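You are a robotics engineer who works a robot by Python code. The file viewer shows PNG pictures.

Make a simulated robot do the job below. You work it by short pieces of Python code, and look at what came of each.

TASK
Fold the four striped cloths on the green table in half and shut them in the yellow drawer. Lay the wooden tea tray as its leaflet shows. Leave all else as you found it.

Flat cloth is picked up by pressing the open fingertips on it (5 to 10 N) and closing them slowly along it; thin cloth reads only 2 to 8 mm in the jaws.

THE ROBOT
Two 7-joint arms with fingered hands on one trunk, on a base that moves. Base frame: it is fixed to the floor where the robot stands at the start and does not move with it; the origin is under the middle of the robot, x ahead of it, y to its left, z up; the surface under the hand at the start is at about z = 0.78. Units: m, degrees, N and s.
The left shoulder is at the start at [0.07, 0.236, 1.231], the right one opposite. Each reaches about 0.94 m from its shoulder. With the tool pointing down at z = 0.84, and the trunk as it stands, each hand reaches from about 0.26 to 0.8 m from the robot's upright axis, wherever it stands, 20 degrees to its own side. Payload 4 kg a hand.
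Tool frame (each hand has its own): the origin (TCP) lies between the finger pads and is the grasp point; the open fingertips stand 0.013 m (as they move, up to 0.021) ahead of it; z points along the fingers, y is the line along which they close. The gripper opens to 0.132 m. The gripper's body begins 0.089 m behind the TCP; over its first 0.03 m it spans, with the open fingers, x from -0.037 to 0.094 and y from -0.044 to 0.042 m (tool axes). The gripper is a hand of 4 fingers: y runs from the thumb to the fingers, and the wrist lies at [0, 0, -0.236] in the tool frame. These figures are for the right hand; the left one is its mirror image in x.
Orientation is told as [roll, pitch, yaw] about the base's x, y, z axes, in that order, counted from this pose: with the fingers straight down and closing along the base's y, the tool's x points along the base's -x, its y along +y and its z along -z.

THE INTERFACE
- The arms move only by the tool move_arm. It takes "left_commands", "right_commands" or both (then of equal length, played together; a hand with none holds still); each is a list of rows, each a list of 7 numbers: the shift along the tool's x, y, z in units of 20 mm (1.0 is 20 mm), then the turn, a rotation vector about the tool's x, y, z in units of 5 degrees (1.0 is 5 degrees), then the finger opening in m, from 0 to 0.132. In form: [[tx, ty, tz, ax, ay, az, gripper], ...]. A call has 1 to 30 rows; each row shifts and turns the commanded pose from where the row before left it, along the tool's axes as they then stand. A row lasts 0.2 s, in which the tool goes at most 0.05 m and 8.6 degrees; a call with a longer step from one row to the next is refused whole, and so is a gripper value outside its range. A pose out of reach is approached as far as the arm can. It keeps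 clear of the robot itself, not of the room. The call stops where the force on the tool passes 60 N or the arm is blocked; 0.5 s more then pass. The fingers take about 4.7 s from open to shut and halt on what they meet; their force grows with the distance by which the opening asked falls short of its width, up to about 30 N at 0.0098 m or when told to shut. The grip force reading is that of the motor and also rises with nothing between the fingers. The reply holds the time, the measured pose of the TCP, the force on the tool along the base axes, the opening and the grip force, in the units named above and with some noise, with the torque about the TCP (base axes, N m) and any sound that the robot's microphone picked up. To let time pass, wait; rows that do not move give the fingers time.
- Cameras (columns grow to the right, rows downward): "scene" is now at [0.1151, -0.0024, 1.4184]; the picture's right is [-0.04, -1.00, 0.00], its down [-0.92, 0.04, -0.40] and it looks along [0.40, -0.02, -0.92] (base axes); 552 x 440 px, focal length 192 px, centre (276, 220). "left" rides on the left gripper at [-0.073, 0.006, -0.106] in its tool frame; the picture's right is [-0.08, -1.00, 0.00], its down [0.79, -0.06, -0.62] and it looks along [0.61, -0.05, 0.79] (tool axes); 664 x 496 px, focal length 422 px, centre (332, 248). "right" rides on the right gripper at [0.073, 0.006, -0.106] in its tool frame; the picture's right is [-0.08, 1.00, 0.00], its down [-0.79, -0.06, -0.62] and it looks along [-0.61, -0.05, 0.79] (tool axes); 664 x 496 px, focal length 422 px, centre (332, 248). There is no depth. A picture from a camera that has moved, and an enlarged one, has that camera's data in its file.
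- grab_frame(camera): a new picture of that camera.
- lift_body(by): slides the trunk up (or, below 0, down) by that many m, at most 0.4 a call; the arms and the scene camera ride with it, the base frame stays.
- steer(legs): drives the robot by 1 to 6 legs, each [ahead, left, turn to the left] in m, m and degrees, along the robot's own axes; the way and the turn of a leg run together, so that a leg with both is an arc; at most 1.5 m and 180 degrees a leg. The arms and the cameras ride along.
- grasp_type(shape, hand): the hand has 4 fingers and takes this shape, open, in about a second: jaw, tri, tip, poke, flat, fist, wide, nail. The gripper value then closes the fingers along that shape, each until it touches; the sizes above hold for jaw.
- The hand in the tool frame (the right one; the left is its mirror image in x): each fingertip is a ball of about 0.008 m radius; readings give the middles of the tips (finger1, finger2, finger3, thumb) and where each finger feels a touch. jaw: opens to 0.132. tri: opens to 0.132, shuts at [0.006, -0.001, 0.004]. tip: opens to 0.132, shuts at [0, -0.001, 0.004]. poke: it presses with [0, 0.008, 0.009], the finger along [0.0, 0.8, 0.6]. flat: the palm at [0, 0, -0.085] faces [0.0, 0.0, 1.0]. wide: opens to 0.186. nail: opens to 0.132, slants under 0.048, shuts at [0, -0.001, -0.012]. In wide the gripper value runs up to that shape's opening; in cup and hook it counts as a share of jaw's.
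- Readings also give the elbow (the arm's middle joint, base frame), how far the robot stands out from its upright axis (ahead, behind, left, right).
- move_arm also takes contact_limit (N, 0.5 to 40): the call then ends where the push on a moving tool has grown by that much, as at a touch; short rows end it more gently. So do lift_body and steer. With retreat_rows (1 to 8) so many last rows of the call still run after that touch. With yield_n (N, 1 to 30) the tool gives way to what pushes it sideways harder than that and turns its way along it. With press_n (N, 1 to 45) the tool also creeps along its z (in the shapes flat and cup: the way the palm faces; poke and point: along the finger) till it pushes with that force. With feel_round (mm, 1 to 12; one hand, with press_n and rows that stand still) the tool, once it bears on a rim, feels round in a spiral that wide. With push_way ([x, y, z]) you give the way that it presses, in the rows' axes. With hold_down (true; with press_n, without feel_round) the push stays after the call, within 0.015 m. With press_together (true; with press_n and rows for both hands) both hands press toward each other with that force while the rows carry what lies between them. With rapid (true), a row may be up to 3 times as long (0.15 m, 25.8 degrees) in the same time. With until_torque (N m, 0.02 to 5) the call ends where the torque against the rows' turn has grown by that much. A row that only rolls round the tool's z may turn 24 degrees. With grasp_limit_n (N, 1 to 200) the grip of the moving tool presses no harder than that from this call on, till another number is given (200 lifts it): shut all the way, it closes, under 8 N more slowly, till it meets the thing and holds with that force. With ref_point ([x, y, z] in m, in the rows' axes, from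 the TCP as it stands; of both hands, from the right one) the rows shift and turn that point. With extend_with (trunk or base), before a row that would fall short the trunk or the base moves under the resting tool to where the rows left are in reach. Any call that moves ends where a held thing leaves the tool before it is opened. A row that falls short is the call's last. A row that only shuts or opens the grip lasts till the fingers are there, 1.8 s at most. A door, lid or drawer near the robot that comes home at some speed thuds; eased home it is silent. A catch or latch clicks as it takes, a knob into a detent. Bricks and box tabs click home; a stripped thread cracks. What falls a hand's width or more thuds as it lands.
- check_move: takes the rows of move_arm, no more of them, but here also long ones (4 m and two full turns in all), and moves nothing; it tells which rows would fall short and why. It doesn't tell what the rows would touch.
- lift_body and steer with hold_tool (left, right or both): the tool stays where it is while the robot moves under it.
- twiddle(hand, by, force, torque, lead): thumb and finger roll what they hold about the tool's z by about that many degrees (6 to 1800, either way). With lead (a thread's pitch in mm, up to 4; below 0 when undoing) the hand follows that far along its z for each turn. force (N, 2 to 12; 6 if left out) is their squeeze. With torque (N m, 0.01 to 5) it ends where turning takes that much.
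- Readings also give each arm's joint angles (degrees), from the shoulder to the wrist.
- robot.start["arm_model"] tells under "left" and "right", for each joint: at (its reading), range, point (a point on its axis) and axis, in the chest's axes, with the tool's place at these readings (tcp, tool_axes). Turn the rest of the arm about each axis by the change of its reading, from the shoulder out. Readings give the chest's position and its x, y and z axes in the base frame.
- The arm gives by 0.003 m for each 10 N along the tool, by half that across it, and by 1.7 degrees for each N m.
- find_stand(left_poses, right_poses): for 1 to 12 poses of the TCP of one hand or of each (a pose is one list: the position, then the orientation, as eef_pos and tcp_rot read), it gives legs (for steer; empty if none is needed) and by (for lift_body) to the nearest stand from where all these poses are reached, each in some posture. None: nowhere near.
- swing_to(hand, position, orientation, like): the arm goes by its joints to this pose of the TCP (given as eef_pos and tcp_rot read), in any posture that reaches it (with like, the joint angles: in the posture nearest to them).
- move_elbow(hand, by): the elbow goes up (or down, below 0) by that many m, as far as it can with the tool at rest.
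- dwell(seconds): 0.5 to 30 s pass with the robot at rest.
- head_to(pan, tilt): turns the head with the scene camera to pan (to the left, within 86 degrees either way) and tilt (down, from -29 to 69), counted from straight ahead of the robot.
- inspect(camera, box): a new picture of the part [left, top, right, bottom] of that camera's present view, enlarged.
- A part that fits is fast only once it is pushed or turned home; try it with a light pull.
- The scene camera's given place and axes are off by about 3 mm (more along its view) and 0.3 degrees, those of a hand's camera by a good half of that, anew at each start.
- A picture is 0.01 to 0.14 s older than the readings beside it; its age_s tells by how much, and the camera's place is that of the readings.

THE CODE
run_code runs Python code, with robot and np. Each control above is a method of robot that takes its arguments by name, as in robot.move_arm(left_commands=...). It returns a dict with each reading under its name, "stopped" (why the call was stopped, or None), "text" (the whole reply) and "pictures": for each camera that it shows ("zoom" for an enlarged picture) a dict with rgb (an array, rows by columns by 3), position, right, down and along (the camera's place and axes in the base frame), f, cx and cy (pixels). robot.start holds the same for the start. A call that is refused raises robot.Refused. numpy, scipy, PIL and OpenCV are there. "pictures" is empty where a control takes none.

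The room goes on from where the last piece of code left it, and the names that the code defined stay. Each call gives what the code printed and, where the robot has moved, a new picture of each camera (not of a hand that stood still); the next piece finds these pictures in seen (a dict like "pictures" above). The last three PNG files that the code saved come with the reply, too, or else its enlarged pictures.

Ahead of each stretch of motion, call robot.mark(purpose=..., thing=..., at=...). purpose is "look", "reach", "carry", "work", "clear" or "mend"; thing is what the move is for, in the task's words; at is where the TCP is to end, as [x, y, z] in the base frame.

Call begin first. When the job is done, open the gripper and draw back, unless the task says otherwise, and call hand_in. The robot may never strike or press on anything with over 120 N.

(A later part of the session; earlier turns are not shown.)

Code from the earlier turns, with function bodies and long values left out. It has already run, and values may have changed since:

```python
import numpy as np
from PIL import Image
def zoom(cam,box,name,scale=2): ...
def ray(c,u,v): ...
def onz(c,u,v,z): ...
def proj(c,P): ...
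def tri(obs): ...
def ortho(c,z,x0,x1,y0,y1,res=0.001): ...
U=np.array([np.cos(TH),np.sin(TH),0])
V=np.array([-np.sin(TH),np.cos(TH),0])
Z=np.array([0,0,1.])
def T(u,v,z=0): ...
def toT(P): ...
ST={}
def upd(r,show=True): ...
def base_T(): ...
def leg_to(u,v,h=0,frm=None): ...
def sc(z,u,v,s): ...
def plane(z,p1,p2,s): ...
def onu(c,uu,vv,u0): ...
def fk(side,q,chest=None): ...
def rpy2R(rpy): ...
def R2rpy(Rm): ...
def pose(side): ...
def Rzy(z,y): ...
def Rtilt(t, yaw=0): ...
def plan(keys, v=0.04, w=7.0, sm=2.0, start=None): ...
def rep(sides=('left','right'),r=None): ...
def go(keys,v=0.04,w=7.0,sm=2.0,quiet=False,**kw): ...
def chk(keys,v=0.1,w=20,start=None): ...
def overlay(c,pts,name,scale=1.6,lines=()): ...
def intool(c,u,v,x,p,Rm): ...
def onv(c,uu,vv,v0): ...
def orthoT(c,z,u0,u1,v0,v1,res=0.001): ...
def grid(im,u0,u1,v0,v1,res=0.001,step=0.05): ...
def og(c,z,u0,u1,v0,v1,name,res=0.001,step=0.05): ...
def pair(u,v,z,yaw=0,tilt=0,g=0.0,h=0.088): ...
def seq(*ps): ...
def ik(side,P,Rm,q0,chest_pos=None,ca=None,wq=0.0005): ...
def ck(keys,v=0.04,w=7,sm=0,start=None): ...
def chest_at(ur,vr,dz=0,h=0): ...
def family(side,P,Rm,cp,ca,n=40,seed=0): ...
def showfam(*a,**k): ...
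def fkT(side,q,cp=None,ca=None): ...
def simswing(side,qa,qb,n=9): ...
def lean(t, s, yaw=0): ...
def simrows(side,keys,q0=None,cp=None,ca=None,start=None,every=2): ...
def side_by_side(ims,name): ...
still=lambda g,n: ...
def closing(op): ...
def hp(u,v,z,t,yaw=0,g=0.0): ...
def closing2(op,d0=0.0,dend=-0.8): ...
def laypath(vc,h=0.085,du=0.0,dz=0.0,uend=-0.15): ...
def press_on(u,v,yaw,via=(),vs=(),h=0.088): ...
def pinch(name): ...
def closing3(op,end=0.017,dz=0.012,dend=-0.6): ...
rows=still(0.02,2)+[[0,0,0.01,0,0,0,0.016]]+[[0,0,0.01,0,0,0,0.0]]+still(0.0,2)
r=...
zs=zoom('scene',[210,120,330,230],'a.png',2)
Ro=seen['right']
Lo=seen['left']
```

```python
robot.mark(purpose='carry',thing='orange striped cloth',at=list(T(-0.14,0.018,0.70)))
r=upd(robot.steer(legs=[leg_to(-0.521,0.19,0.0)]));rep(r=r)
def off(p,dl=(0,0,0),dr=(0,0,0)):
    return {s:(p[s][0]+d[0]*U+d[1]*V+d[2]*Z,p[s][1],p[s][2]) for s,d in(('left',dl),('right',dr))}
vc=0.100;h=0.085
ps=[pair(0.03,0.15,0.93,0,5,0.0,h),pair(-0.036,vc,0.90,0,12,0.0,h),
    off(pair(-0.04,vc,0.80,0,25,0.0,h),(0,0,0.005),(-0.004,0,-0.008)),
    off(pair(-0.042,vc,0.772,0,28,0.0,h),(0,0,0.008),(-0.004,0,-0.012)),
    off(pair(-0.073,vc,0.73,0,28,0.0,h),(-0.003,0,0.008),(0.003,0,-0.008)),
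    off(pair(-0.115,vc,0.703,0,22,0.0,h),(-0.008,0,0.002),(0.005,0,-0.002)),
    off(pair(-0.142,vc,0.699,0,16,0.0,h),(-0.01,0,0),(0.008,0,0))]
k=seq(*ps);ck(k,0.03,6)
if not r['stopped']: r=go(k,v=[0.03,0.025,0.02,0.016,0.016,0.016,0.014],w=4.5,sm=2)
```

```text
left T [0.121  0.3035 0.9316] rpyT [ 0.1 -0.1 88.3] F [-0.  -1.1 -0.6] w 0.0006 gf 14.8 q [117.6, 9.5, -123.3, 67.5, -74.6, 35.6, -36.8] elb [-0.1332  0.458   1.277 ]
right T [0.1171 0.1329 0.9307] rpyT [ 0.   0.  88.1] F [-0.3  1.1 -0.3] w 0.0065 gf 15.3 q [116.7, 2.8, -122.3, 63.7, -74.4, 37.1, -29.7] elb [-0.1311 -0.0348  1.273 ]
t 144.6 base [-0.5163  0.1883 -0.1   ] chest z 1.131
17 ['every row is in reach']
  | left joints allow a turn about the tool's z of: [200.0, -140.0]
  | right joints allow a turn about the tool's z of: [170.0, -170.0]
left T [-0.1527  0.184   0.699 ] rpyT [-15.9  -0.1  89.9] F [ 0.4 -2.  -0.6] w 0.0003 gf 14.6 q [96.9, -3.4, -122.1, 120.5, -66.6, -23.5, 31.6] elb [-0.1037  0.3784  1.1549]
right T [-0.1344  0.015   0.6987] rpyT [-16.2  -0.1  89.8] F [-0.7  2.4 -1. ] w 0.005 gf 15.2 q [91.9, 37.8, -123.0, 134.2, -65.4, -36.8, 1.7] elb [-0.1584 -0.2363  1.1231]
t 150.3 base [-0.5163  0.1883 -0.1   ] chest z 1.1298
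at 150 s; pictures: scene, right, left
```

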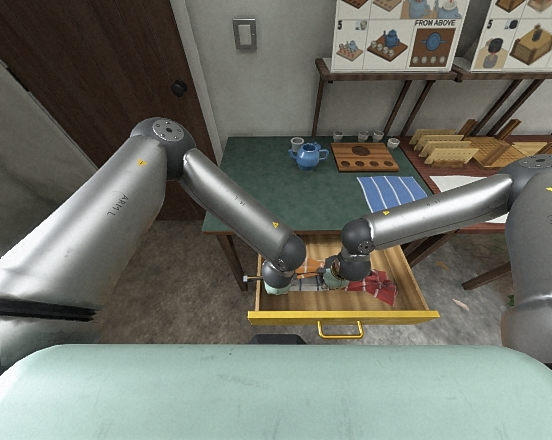

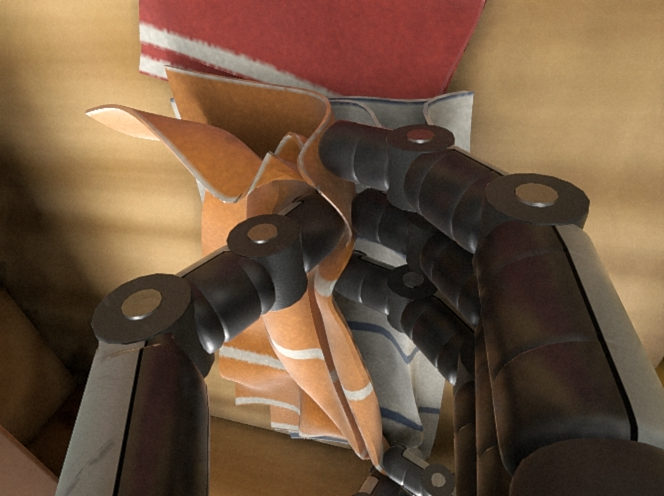

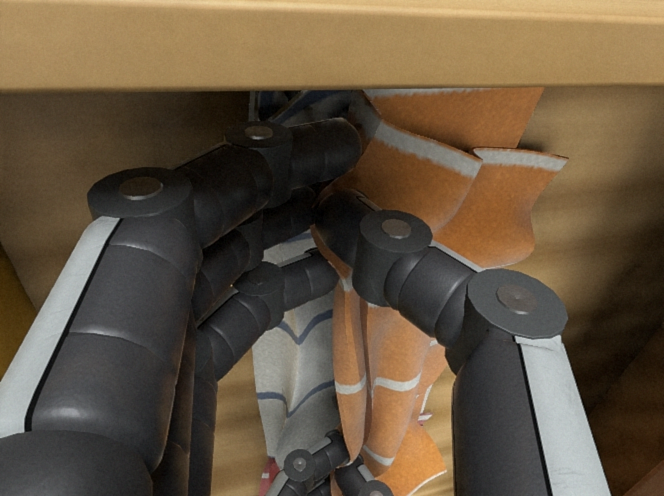

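```python
robot.mark(purpose='clear',thing='orange striped cloth',at=list(T(-0.10,-0.05,0.85)))
r=go(seq(off(pair(-0.158,vc,0.697,0,13,0.028,h),(-0.009,0,0),(0.008,0,0)),off(pair(-0.176,vc,0.699,0,5,0.028,h),(-0.005,0,0),(0.002,0,0))),v=0.0045,w=3,sm=1)
r=go({'left':[hp(-0.18,vc+h,0.76,0,0,0.04),hp(-0.13,0.30,0.85,0,0,0.04)],'right':[hp(-0.174,vc-h,0.76,0,0,0.04),hp(-0.10,-0.09,0.85,0,0,0.04)]},v=[0.025,0.035],sm=2)
zs=robot.inspect(camera='scene',box=[250,240,410,320])['pictures']['zoom'];ZD=zs
Image.fromarray(zs['rgb']).resize((1104,880),Image.LANCZOS).save('b.png')
og(zs,0.665,-0.27,0.05,-0.26,0.26,'a.png',0.0005,0.02)
```

```text
| left joints allow a turn about the tool's z of: [200.0, -150.0]
  | right joints allow a turn about the tool's z of: [170.0, -170.0]
left T [-0.18    0.1864  0.6994] rpyT [-5.3  0.2 90. ] F [-0.3 -0.4 -0.4] w 0.0285 gf 0.0 q [96.4, 1.0, -120.1, 120.0, -62.7, -13.7, 25.5] elb [-0.1007  0.4056  1.155 ]
right T [-0.173   0.0153  0.6984] rpyT [-4.9  0.2 90.3] F [-0.5  0.3 -0.4] w 0.0279 gf 0.0 q [92.2, 38.3, -121.2, 133.8, -66.8, -23.8, 0.8] elb [-0.1603 -0.239   1.126 ]
t 153.4 base [-0.5163  0.1883 -0.1   ] chest z 1.1312
  | left joints allow a turn about the tool's z of: [180.0, -160.0]
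  | right joints allow a turn about the tool's z of: [190.0, -150.0]
left T [-0.1294  0.2996  0.8498] rpyT [ 0.  -0.2 89.9] F [-0.5 -0.3 -0.6] w 0.04 gf 0.0 q [115.3, 28.8, -111.8, 130.2, -69.2, 10.9, 9.2] elb [-0.1558  0.569   1.2571]
right T [-0.1005 -0.0901  0.8507] rpyT [ 0.  -0.3 89.9] F [-0.6  0.2 -0.3] w 0.0397 gf 0.0 q [121.2, 56.9, -121.8, 128.0, -75.7, 9.9, -22.3] elb [-0.2596 -0.3212  1.227 ]
t 155.8 base [-0.5163  0.1883 -0.1   ] chest z 1.1314
at 156 s; pictures: scene, right, left, b.png, a.png
```

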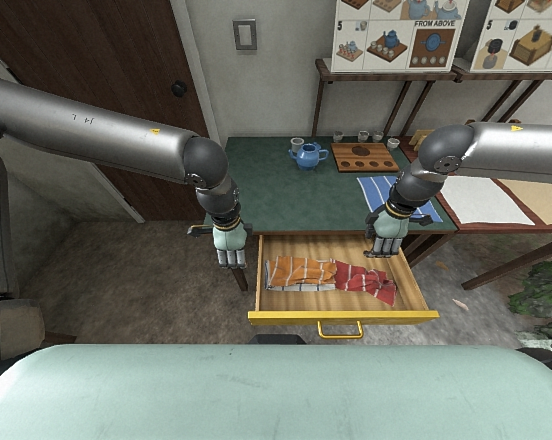

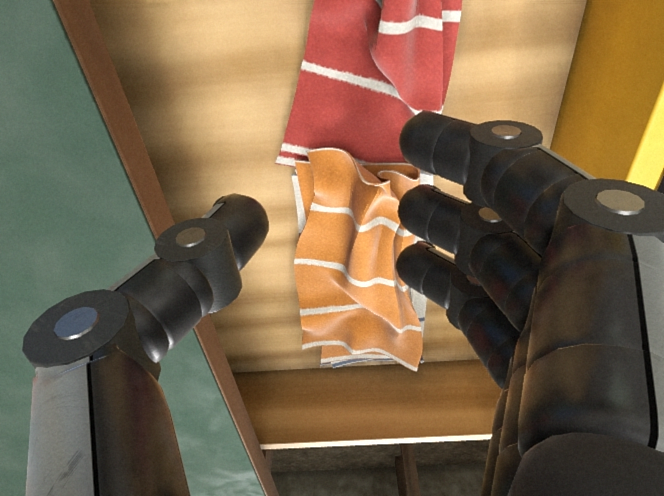

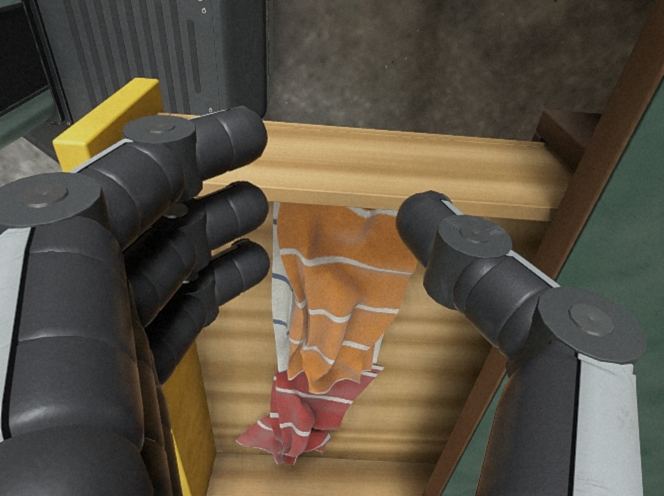

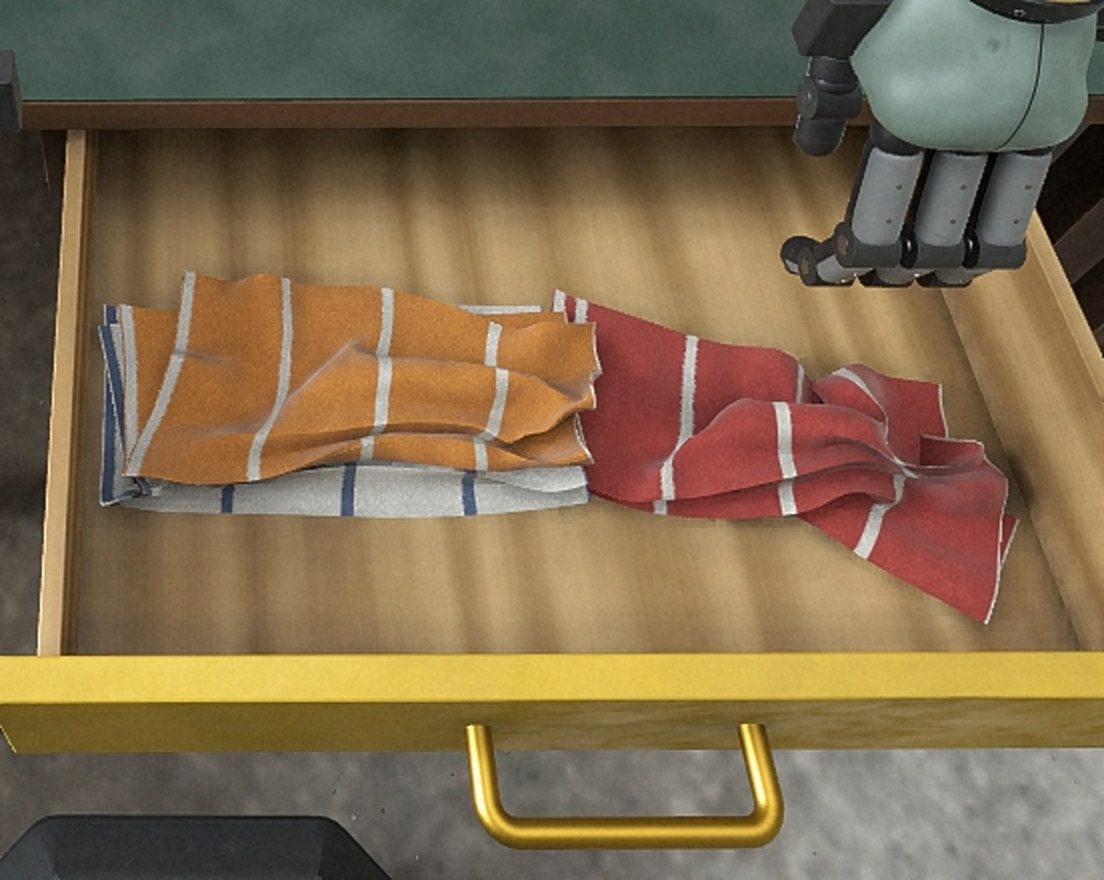

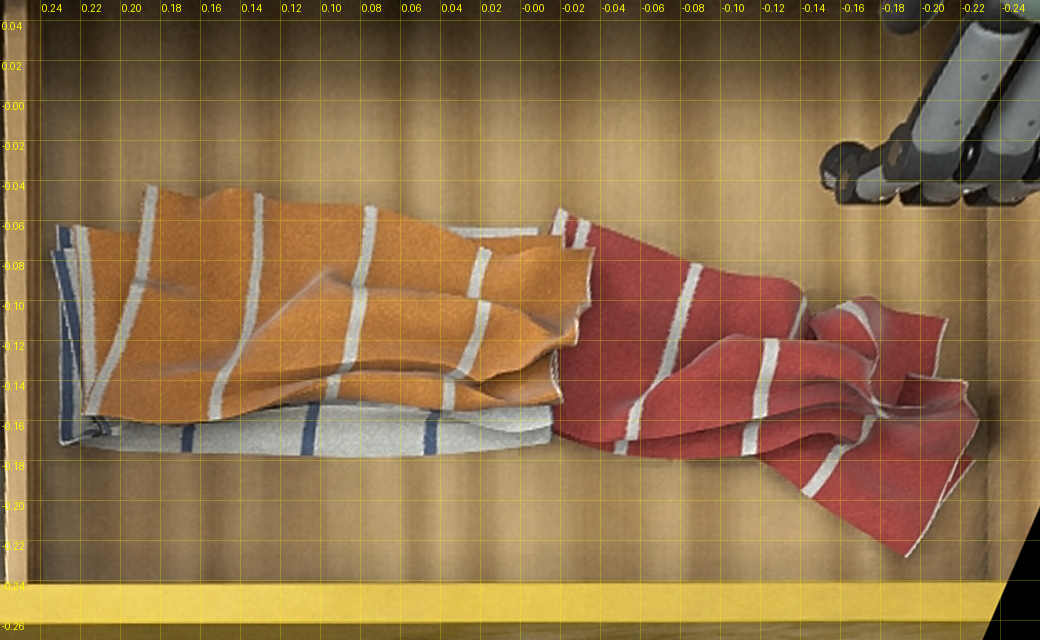

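```python
robot.mark(purpose='mend',thing='red striped cloth',at=list(T(-0.103,-0.063,0.675)))
r=upd(robot.steer(legs=[leg_to(-0.521,0.02,0.0)]))
OPc=0.038
k={'left':[hp(-0.11,-0.03,0.82,0,0,OPc),hp(-0.103,-0.063,0.735,0,0,OPc)],'right':[hp(-0.06,-0.29,0.87,0,0,OPc),hp(-0.02,-0.30,0.89,0,0,OPc)]}
ck(k)
r=go(k,v=0.035,sm=2)
Lq=robot.grab_frame(camera='left')['pictures']['left']
im=grid(orthoT(Lq,0.662,-0.24,0.0,-0.24,0.06,0.0003),-0.24,0.0,-0.24,0.06,0.0003,0.02);im.save('a.png')
```

```text
7 ['every row is in reach']
  | left joints allow a turn about the tool's z of: [170.0, -170.0]
  | right joints allow a turn about the tool's z of: [210.0, -130.0]
left T [-0.1024 -0.0628  0.7341] rpyT [ 0.2 -0.1 90.1] F [-0.2  0.1 -0.5] w 0.0384 gf 0.0 q [99.2, -6.0, -115.4, 95.1, -63.0, 6.8, 10.8] elb [-0.1132  0.1943  1.1729]
right T [-0.02   -0.3005  0.8892] rpyT [ 0.2  0.  90. ] F [-0.5  0.1 -0.7] w 0.0381 gf 0.0 q [125.7, 51.2, -126.3, 107.9, -76.6, 18.2, -38.1] elb [-0.2497 -0.4671  1.2548]
t 160.2 base [-0.5239  0.0281  0.    ] chest z 1.1313
at 160 s; pictures: scene, right, left, a.png
```

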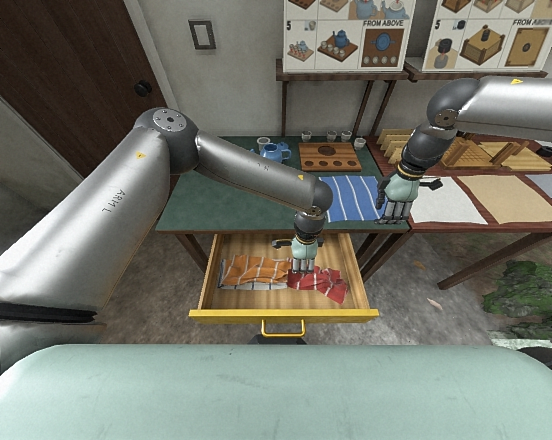

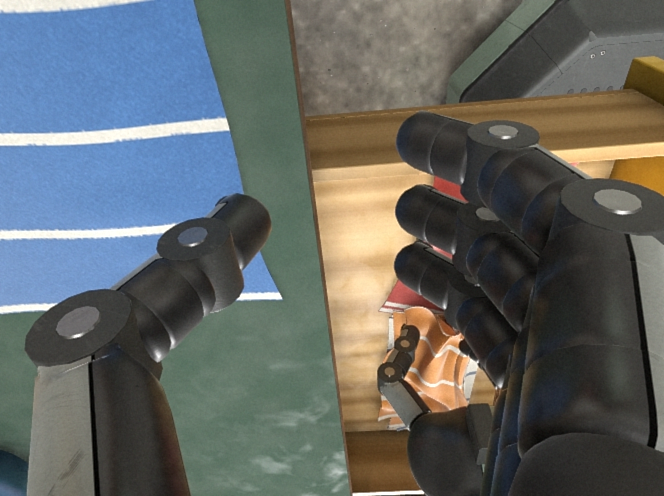

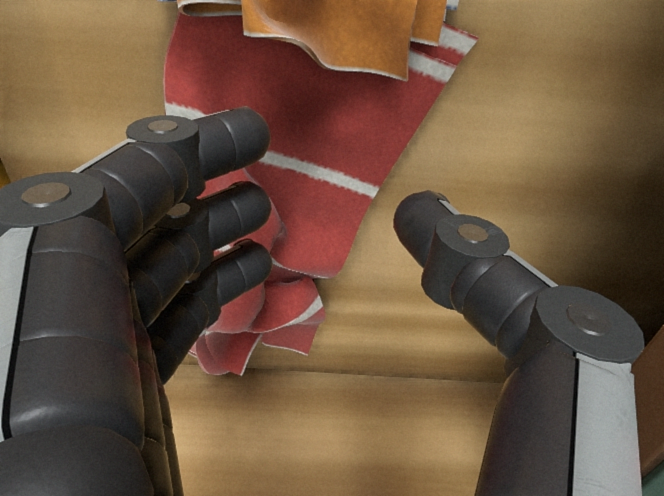

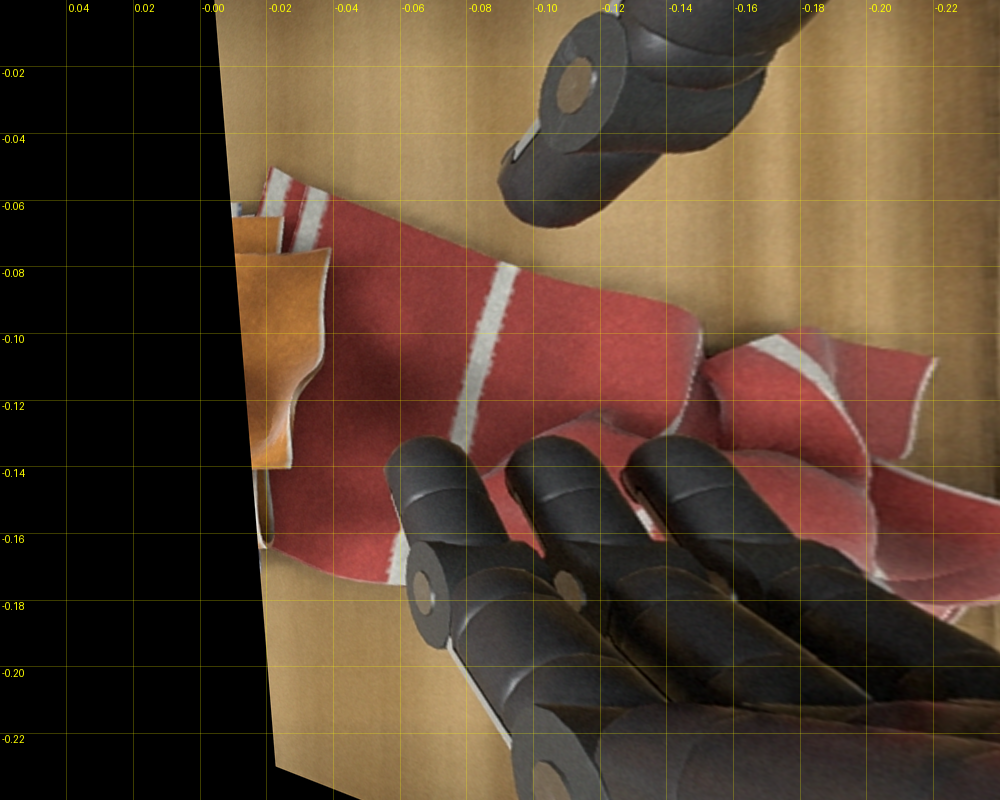

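```python
r=go({'left':[hp(-0.107,-0.068,0.683,-0.6,0,OPc)]},v=0.018,sm=1.5)
r=upd(robot.move_arm(left_commands=still(OPc,6),press_n=8));rep(['left'],r)
def close_one(side,op,press=8,lim=20):
    key=side+'_commands'
    for attempt in range(3):
        rows=(still(op,2) if attempt else [])+closing3(op,0.013,0.012,-0.8)+[[0,0,0.01,0,0,0,0.0]]+still(0.0,1)
        r=upd(robot.move_arm(**{key:rows},press_n=press,grasp_limit_n=lim));rep([side],r)
        if not r['stopped'] or 'held thing' not in r['stopped']: break
        op=max(ST[side+'_width'],0.014)
        if ST[side+'_width']<0.008: break
    print(ST[side+'_fingertips']);return r
r=close_one('left',OPc)
```

```text
| left joints allow a turn about the tool's z of: [140.0, -170.0]
left T [-0.1074 -0.0683  0.6836] rpyT [ 0.2 -0.1 90.1] F [-0.3 -0.  -0.5] w 0.0384 gf 0.1 q [93.5, -8.5, -119.1, 90.7, -60.3, 3.1, 9.2] elb [-0.114   0.1811  1.137 ]
t 161.5 base [-0.5239  0.0281  0.    ] chest z 1.1313
  | left joints allow a turn about the tool's z of: [130.0, -170.0]
left T [-0.1066 -0.0684  0.6738] rpyT [-0.   0.1 90.1] F [-0.4  0.7  9.1] w 0.0387 gf 0.1 q [92.3, -8.8, -119.9, 89.6, -59.6, 2.3, 8.5] elb [-0.1135  0.1789  1.1301]
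t 162.9 base [-0.5239  0.0281  0.    ] chest z 1.1314
  | left joints allow a turn about the tool's z of: [130.0, -170.0]
left T [-0.1078 -0.0686  0.6715] rpyT [ 1.3  0.3 89.9] F [-1.9  1.3 12. ] w 0.0087 gf 19.6 q [91.8, -8.6, -119.9, 88.6, -59.4, 3.6, 7.4] elb [-0.1144  0.18    1.1268]
t 165.0 base [-0.5239  0.0281  0.    ] chest z 1.1314
[[-0.0233, 0.0062, 0.003], [0.0005, 0.012, 0.0042], [0.0228, 0.0064, 0.0019], [-0.0008, -0.0042, -0.001]]
at 165 s; pictures: scene, left
```

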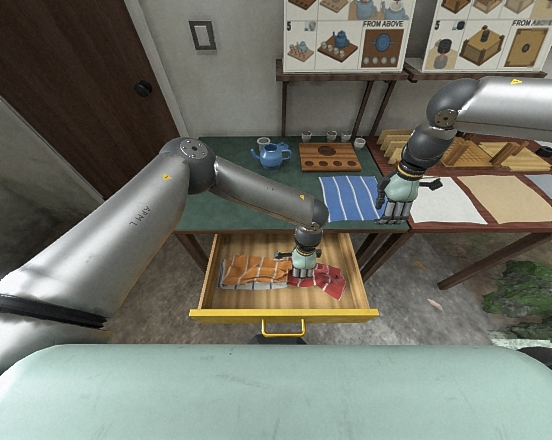

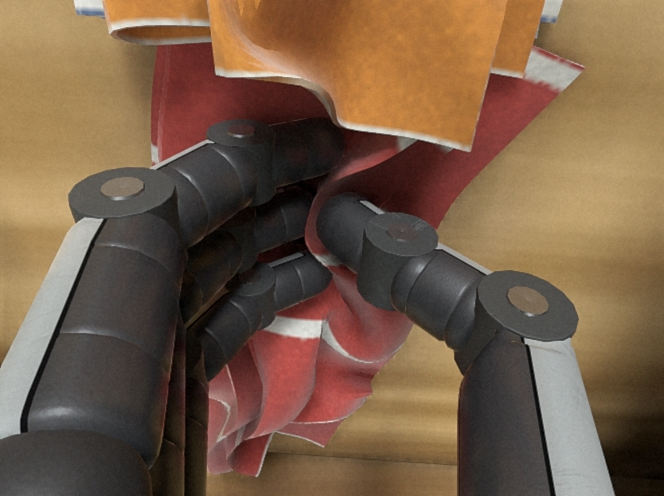

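```python
kk=[hp(-0.108,-0.075,0.683,0),hp(-0.112,-0.12,0.705,0),hp(-0.12,-0.125,0.84,0),hp(-0.07,-0.07,1.0,20),hp(0.0,-0.03,1.10,35)]
simrows('left',kk,every=3);ck({'left':kk})
r=go({'left':kk[:3]},v=[0.006,0.012,0.022],sm=2,grasp_limit_n=15)
```

```text
[-0.11   -0.0979  0.6942] [  93.  -13. -118.   86.  -62.    6.    9.] 0.0
   [-0.1174 -0.1234  0.7963] [ 103.  -13. -108.   89.  -69.   13.   12.] 0.0
   [-0.0995 -0.1024  0.9057] [ 115.   -8. -100.   97.  -76.   15.   16.] 0.0
   [-0.0633 -0.0662  1.0095] [127.  -1. -95. 103. -81.  14.  15.] 0.0
   [-0.   -0.03  1.1 ] [135.   4. -96. 102. -83.   9.   8.] 0.0
13 ['every row is in reach']
  | left joints allow a turn about the tool's z of: [150.0, -160.0]
left T [-0.1202 -0.1255  0.8366] rpyT [ 0.1  0.  89.9] F [-0.5  0.1 -0.9] w 0.0047 gf 15.0 q [107.3, -12.5, -103.7, 90.9, -72.1, 16.4, 13.9] elb [-0.1334  0.1545  1.2231]
t 168.6 base [-0.5239  0.0281  0.    ] chest z 1.1315
at 169 s; pictures: scene, left
```

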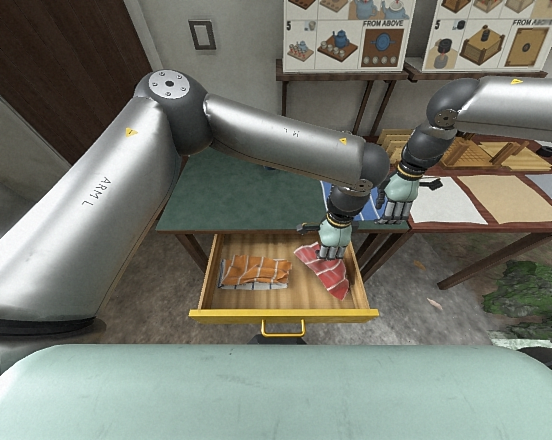

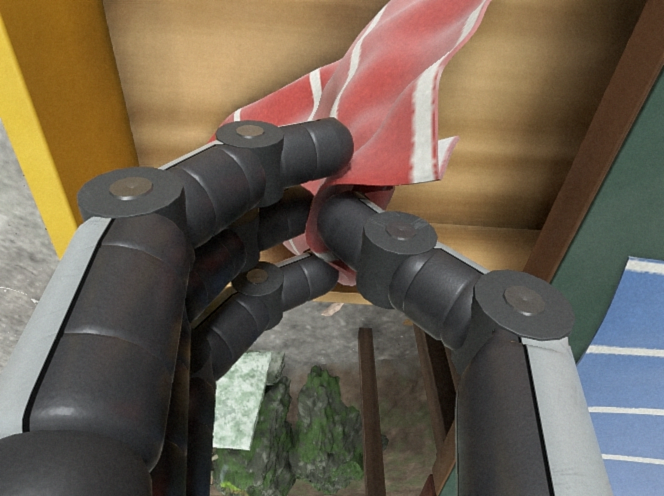

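```python
kk=[hp(-0.09,-0.07,1.0,18),hp(-0.02,-0.02,1.10,30),hp(0.11,0.0,1.11,35)]
simrows('left',kk,every=3);ck({'left':kk})
r=go({'left':kk},v=0.03,sm=2)
zs=zoom('scene',[200,80,360,240],'a.png',2)
```

```text
[-0.1133 -0.1129  0.8738] [ 111.  -10. -101.   95.  -74.   16.   15.] 0.0
   [-0.0927 -0.0749  0.9855] [124.  -3. -94. 104. -81.  16.  18.] 0.0
   [-0.0347 -0.0305  1.079 ] [133.   5. -94. 104. -84.  15.   9.] 0.0
   [ 0.0707 -0.0061  1.107 ] [ 132.    6. -101.   90.  -80.    9.   -6.] 0.0
   [0.11 0.   1.11] [ 131.    5. -104.   84.  -77.    8.  -11.] 0.0
11 ['every row is in reach']
  | left joints allow a turn about the tool's z of: [180.0, -180.0]
left T [ 0.109  -0.0006  1.1108] rpyT [-35.3  -0.4  90.2] F [ 0.2  0.6 -0.7] w 0.0047 gf 15.0 q [140.2, 2.6, -115.6, 87.6, -66.1, 15.7, -5.1] elb [-0.2198  0.2462  1.3899]
t 174.0 base [-0.5239  0.0281  0.    ] chest z 1.1313
at 174 s; pictures: scene, left, a.png
```

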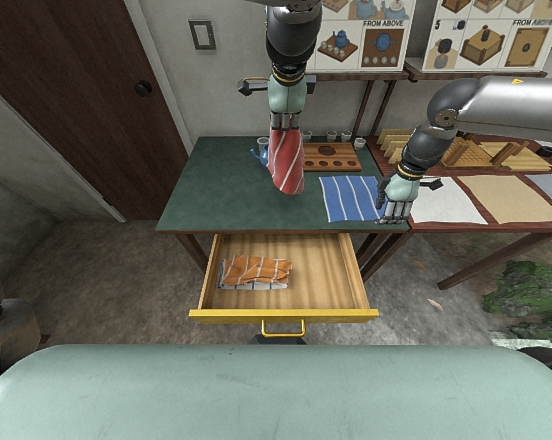

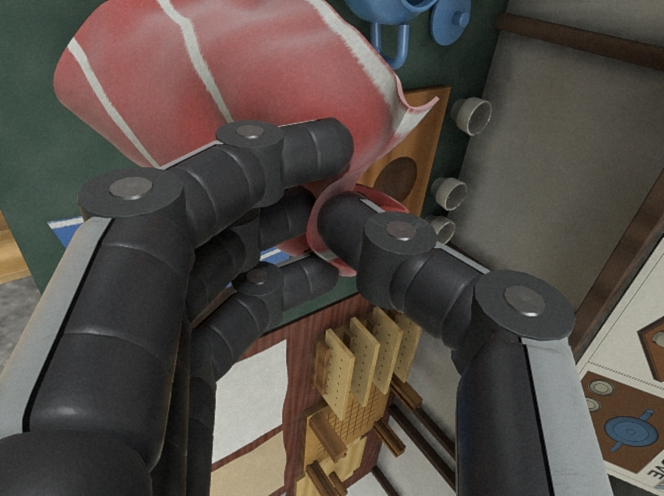

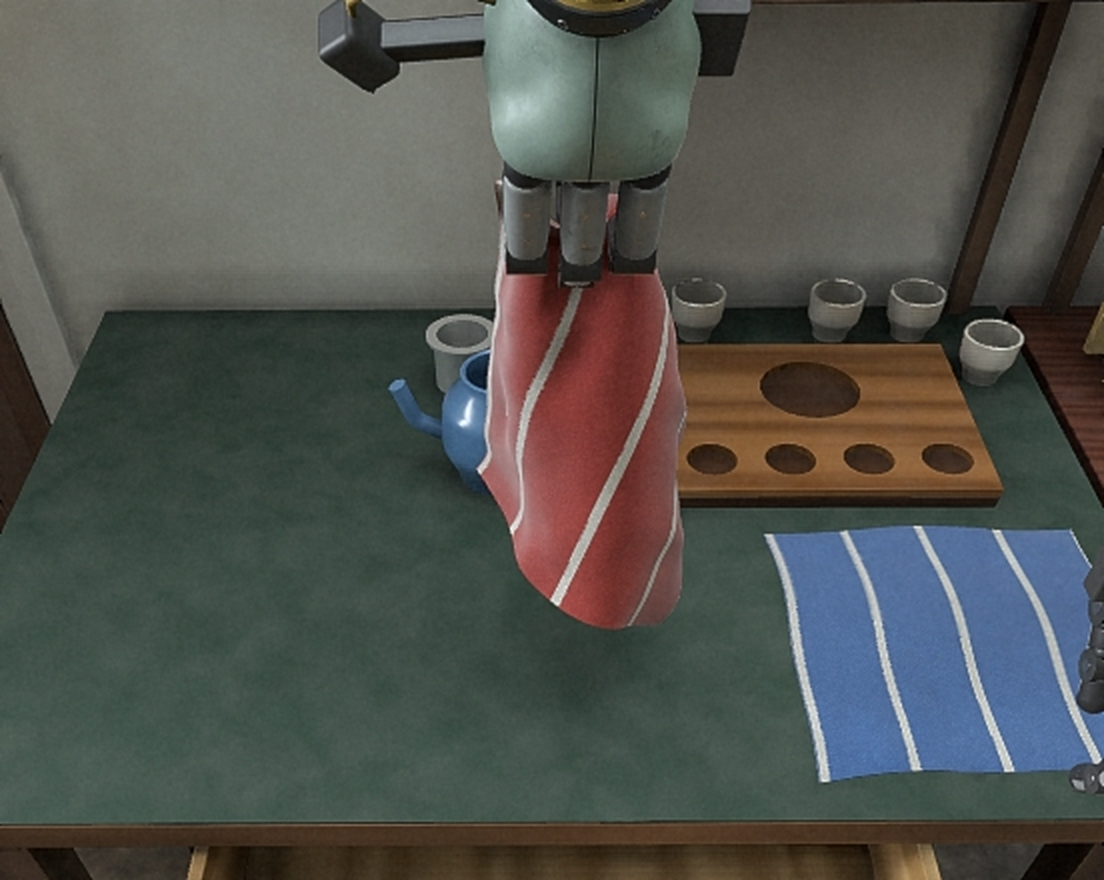

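```python
kk=[hp(0.11,-0.065,1.075,30),hp(0.11,-0.03,1.02,25),hp(0.11,0.07,0.92,12),hp(0.11,0.16,0.85,0),hp(0.11,0.20,0.835,0)]
ck({'left':kk})
r=go({'left':kk},v=0.022,sm=2)
zs=zoom('scene',[200,140,340,245],'a.png',2)
```

```text
11 ['every row is in reach']
  | left joints allow a turn about the tool's z of: [150.0, -210.0]
left T [0.11   0.1995 0.8342] rpyT [ 0.   0.2 89.9] F [-0.6  0.1 -0.6] w 0.0043 gf 14.8 q [110.6, 19.2, -126.5, 75.5, -65.5, 25.9, -34.4] elb [-0.132   0.3492  1.233 ]
t 181.9 base [-0.5239  0.0281  0.    ] chest z 1.1313
at 182 s; pictures: scene, left, a.png
```

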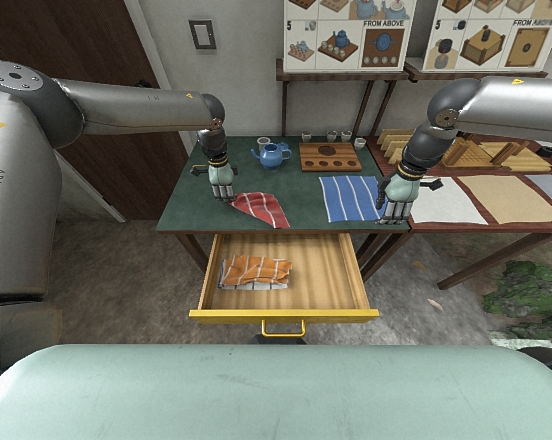

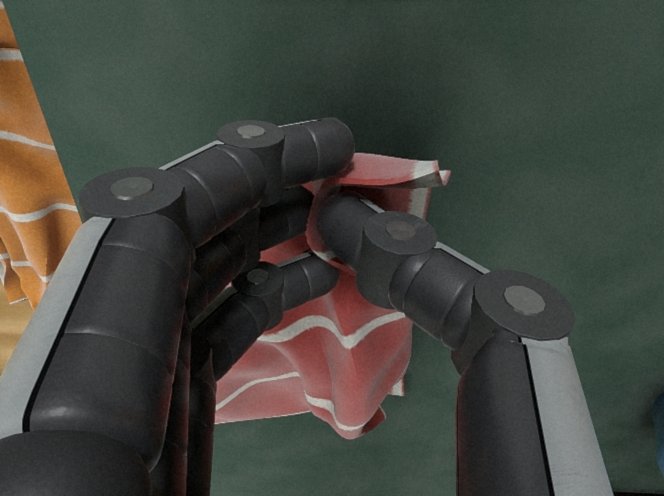

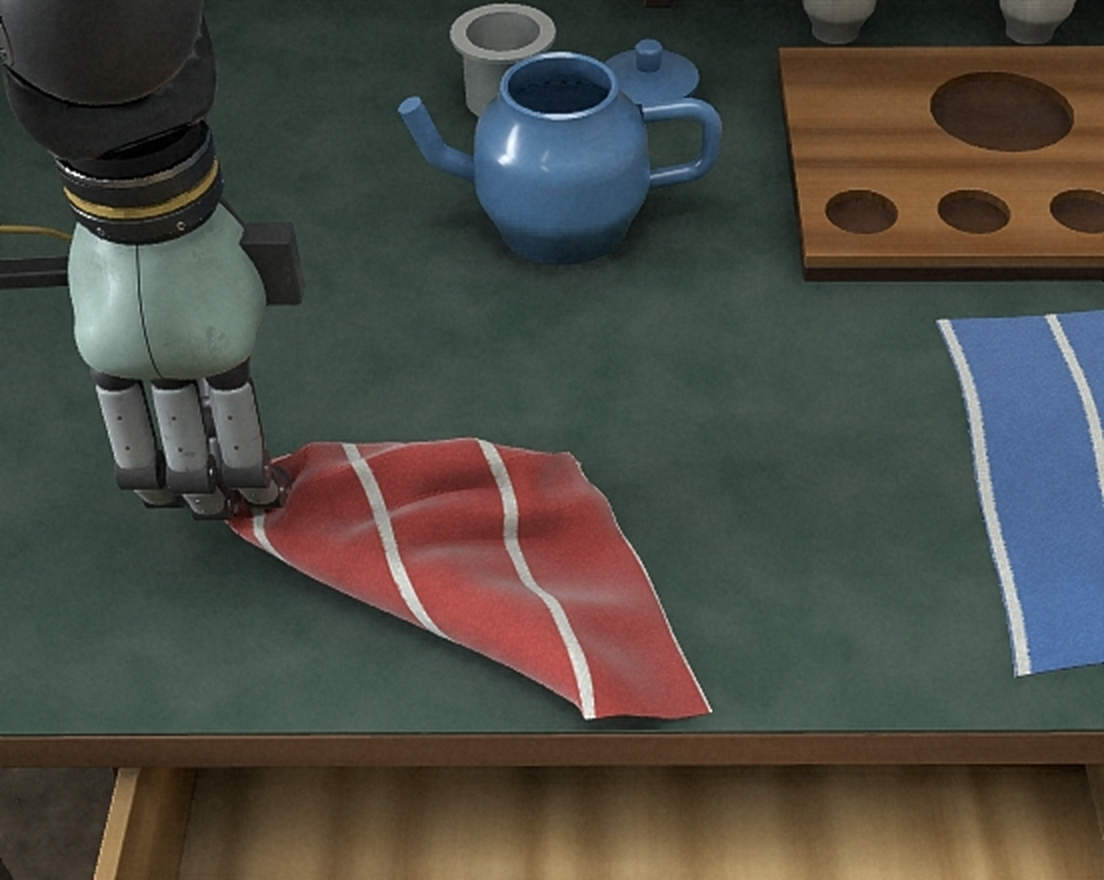

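```python
Lq=seen['left']
za=zoom('left',[200,290,460,470],'b.png',1.6)
zb=zoom('scene',[225,180,305,235],'c.png',2)
og(zb,0.783,-0.02,0.25,-0.08,0.25,'a.png',0.0004,0.02)
```

```text
at 182 s; pictures: b.png, c.png, a.png
```

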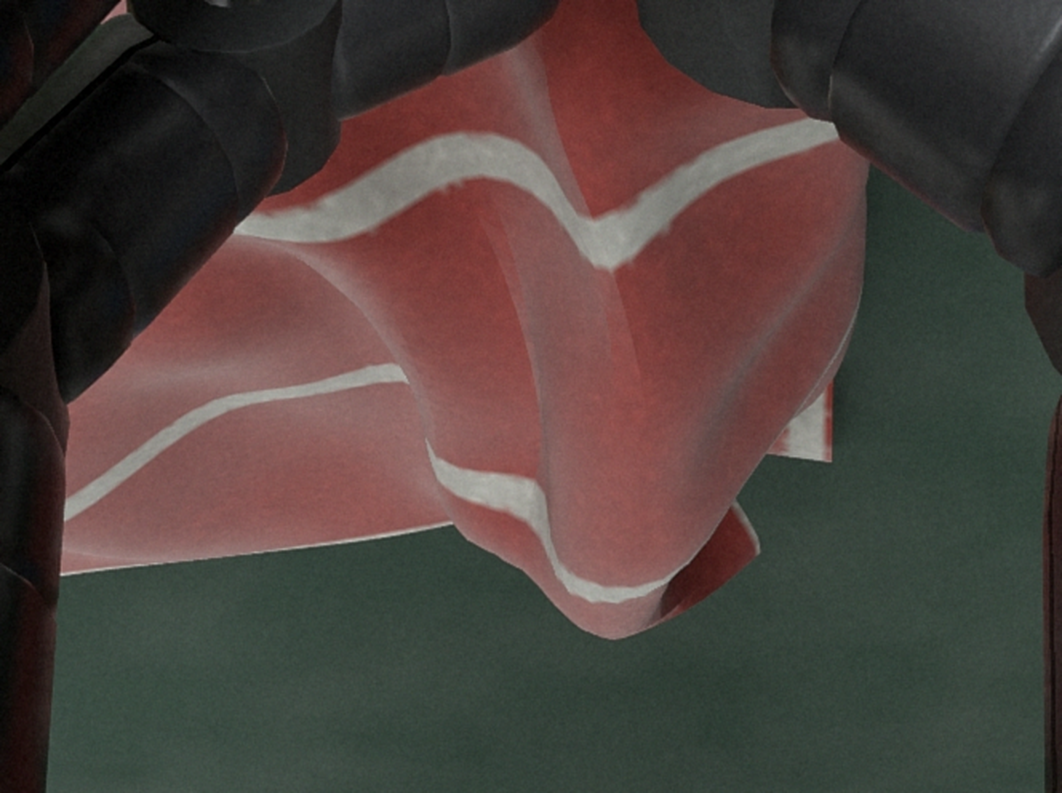

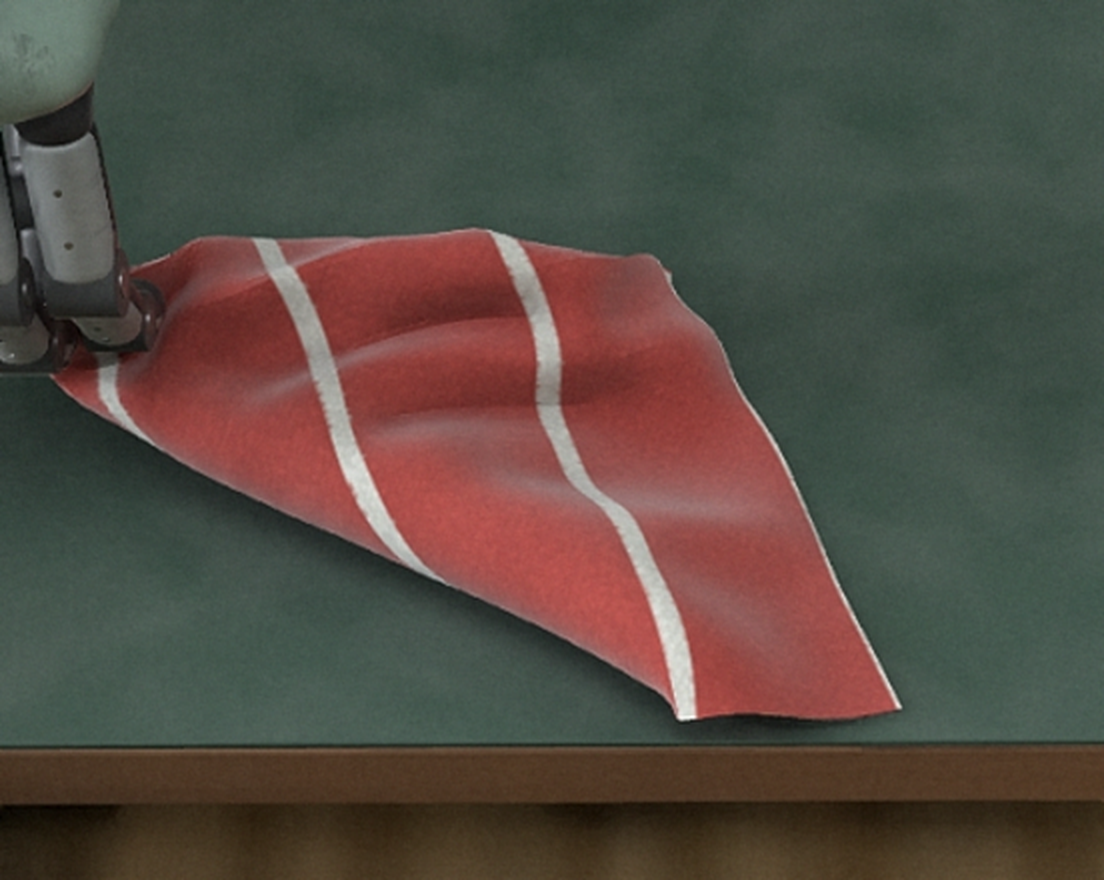

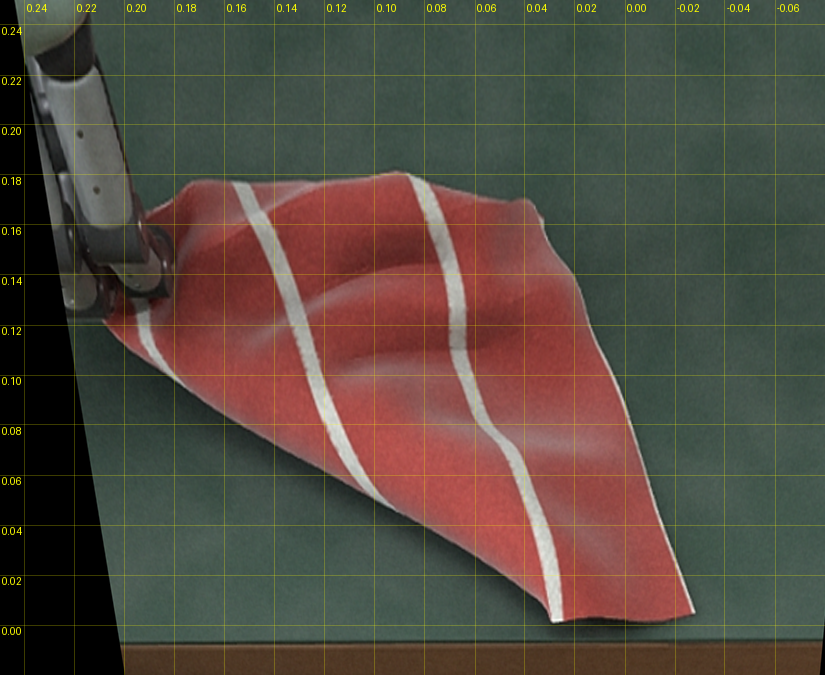

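```python
for nm,o in {'stripe crest':[sc(za,605,597,1.6),sc(zb,500,234,2)],'edge crest':[sc(za,615,639,1.6),sc(zb,655,258,2)],'A':[sc(za,760,553,1.6),sc(zb,670,275,2)]}.items():
    X,e=tri(o);print(nm,toT(X),np.round(e,4))
print('A on table',toT(onz(za,760/1.6,553/1.6,0.79)),'D',toT(onz(za,831/1.6,460/1.6,0.785)))
OPa=0.05
k={'right':[hp(0.06,-0.10,0.90,0,0,OPa),hp(0.135,0.04,0.865,0,0,OPa)]}
simrows('right',k['right'],every=4);ck(k)
```

```text
stripe crest [0.1264 0.0781 0.8339] [0. 0.]
edge crest [0.1328 0.0366 0.8179] [0.0005 0.0005]
A [0.1531 0.0317 0.7973] [0.004 0.004]
A on table [0.1596 0.0133 0.79  ] D [0.1684 0.0329 0.785 ]
   [-0.0059 -0.265   0.8916] [ 123.   45. -124.  105.  -75.   19.  -35.] 0.0
   [ 0.0502 -0.1246  0.8987] [ 117.   23. -118.   90.  -73.   25.  -26.] 0.0
   [0.1176 0.0074 0.8731] [ 109.   -5. -124.   55.  -71.   36.  -30.] 0.0
   [0.135 0.04  0.865] [ 107.  -15. -134.   41.  -68.   46.  -31.] 0.0
10 ['every row is in reach']
at 182 s; pictures: scene
```

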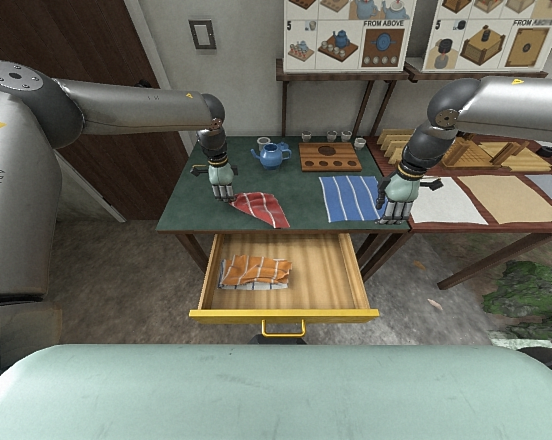

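```python
robot.mark(purpose='mend',thing='red striped cloth',at=list(T(0.135,0.05,0.812)))
k={'right':[hp(0.06,-0.10,0.90,0,0,OPa),hp(0.134,0.042,0.862,0,0,OPa)]}
r=go(k,v=0.035,sm=2)
za=zoom('right',[150,60,520,400],'a.png',1.6)
```

```text
| right joints allow a turn about the tool's z of: [220.0, -160.0]
right T [0.1344 0.0414 0.8629] rpyT [-0.   0.3 89.9] F [-0.7  0.2  0. ] w 0.0493 gf 0.1 q [106.0, -13.7, -128.9, 41.3, -72.1, 41.6, -33.6] elb [-0.1294 -0.1064  1.204 ]
t 185.7 base [-0.5239  0.0281  0.    ] chest z 1.1317
at 186 s; pictures: scene, right, a.png
```

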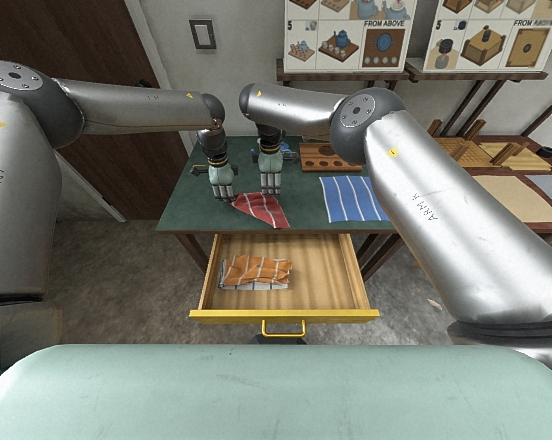

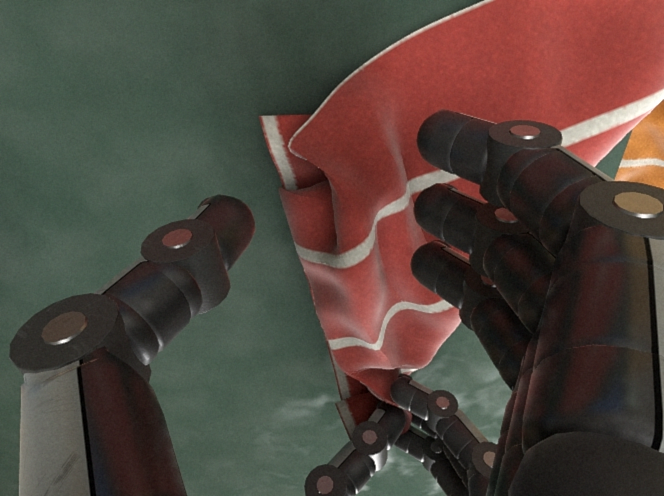

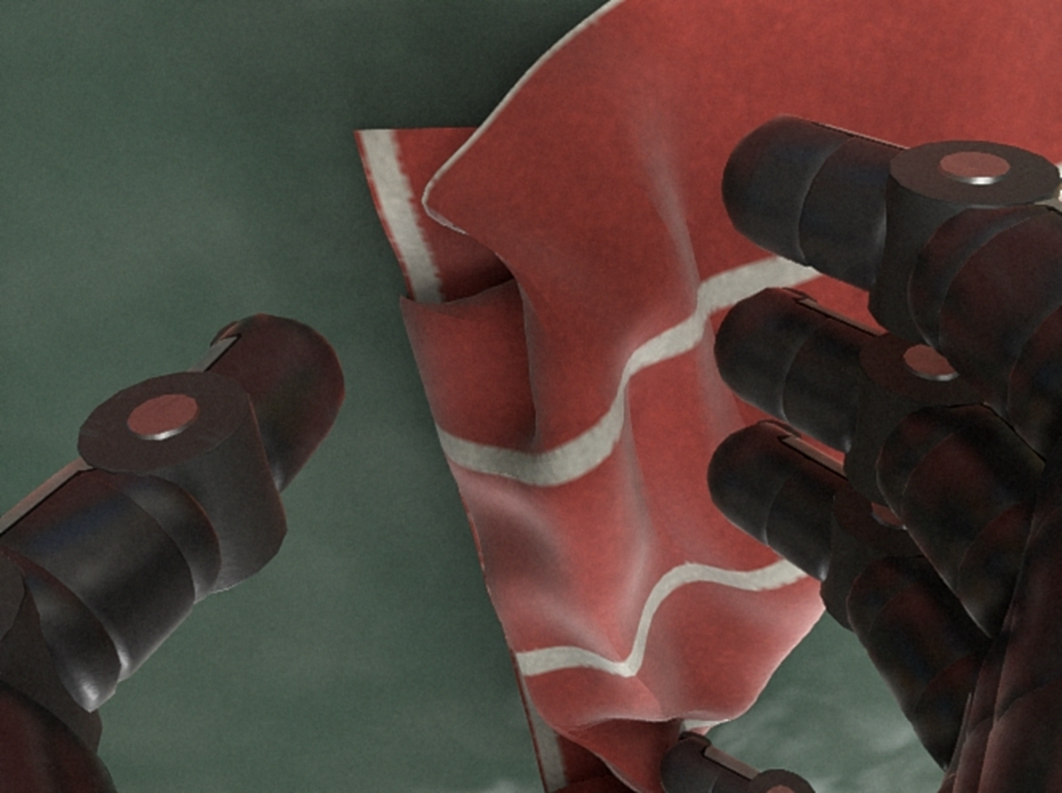

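```python
def Lz(a,b): return (Lq,330+(a/1.6-332)/2.554,380+(b/1.6-248)/2.554)
for nm,o in {'stripe crest':[sc(za,560,468,1.6),Lz(605,597)],'edge bend':[sc(za,424,200,1.6),Lz(760,553)],'edge bend2':[sc(za,424,200,1.6),sc(zb,670,275,2)],'D':[sc(za,357,130,1.6),Lz(831,460)],
   'mid stripe crest':[sc(za,630,668,1.6),Lz(607,245)],'mid stripe end':[sc(za,517,664,1.6),Lz(835,130)]}.items():
    X,e=tri(o);print(nm,toT(X),np.round(e,4))
for z in(0.787,0.795,0.805): print('A',toT(onz(za,402/1.6,297/1.6,z)),'stripe end',toT(onz(za,445/1.6,440/1.6,z)),'valley',toT(onz(za,700/1.6,310/1.6,z)))
```

```text
stripe crest [0.1288 0.0797 0.8348] [0.0025 0.0025]
edge bend [0.153  0.0407 0.8057] [0.0007 0.0007]
edge bend2 [0.1505 0.0376 0.7991] [0.0059 0.0059]
D [0.1669 0.0344 0.7858] [0.0011 0.0011]
mid stripe crest [0.12   0.14   0.8315] [0.0006 0.0006]
mid stripe end [0.1438 0.1478 0.8221] [0.0008 0.0008]
A [0.1626 0.07   0.787 ] stripe end [0.1585 0.1087 0.787 ] valley [0.0998 0.0783 0.787 ]
A [0.1612 0.0656 0.795 ] stripe end [0.1572 0.1026 0.795 ] valley [0.1011 0.0735 0.795 ]
A [0.1593 0.0601 0.805 ] stripe end [0.1556 0.095  0.805 ] valley [0.1026 0.0675 0.805 ]
at 186 s; pictures: none, as the robot has not moved
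```

```python
k={'right':[hp(0.140,0.055,0.811,0,15,0.042)]}
ck(k)
r=go(k,v=0.014,sm=1.5)
if not r['stopped']:
    r=upd(robot.move_arm(right_commands=[[0,0,0,0,0,0,0.02],[0,0,0,0,0,0,0.0],[0,0,0,0,0,0,0.0]],grasp_limit_n=15));rep(['right'],r);print(ST['right_fingertips'])
```

```text
3 ['every row is in reach']
  | right joints allow a turn about the tool's z of: [30.0, -140.0]
right T [0.1398 0.0557 0.8106] rpyT [ -0.2  -0.  105.3] F [-0.1  0.1 -0.2] w 0.0428 gf 0.1 q [101.1, -17.2, -136.0, 38.0, -63.5, 44.1, -43.6] elb [-0.1302 -0.0885  1.172 ]
t 187.4 base [-0.5239  0.0281  0.    ] chest z 1.1317
  | right joints allow a turn about the tool's z of: [30.0, -140.0]
right T [0.1397 0.0558 0.8107] rpyT [ -0.2  -0.  105.3] F [-0.1  0.2 -0.1] w 0.0 gf 15.5 q [101.1, -17.1, -135.9, 38.0, -63.5, 44.0, -43.6] elb [-0.1302 -0.0885  1.172 ]
t 190.6 base [-0.5239  0.0281  0.    ] chest z 1.1317
[[0.0225, -0.0079, 0.0025], [-0.0001, 0.0111, 0.009], [-0.0225, -0.0032, 0.0028], [0.0008, -0.0043, 0.0029]]
at 191 s; pictures: scene, right
```

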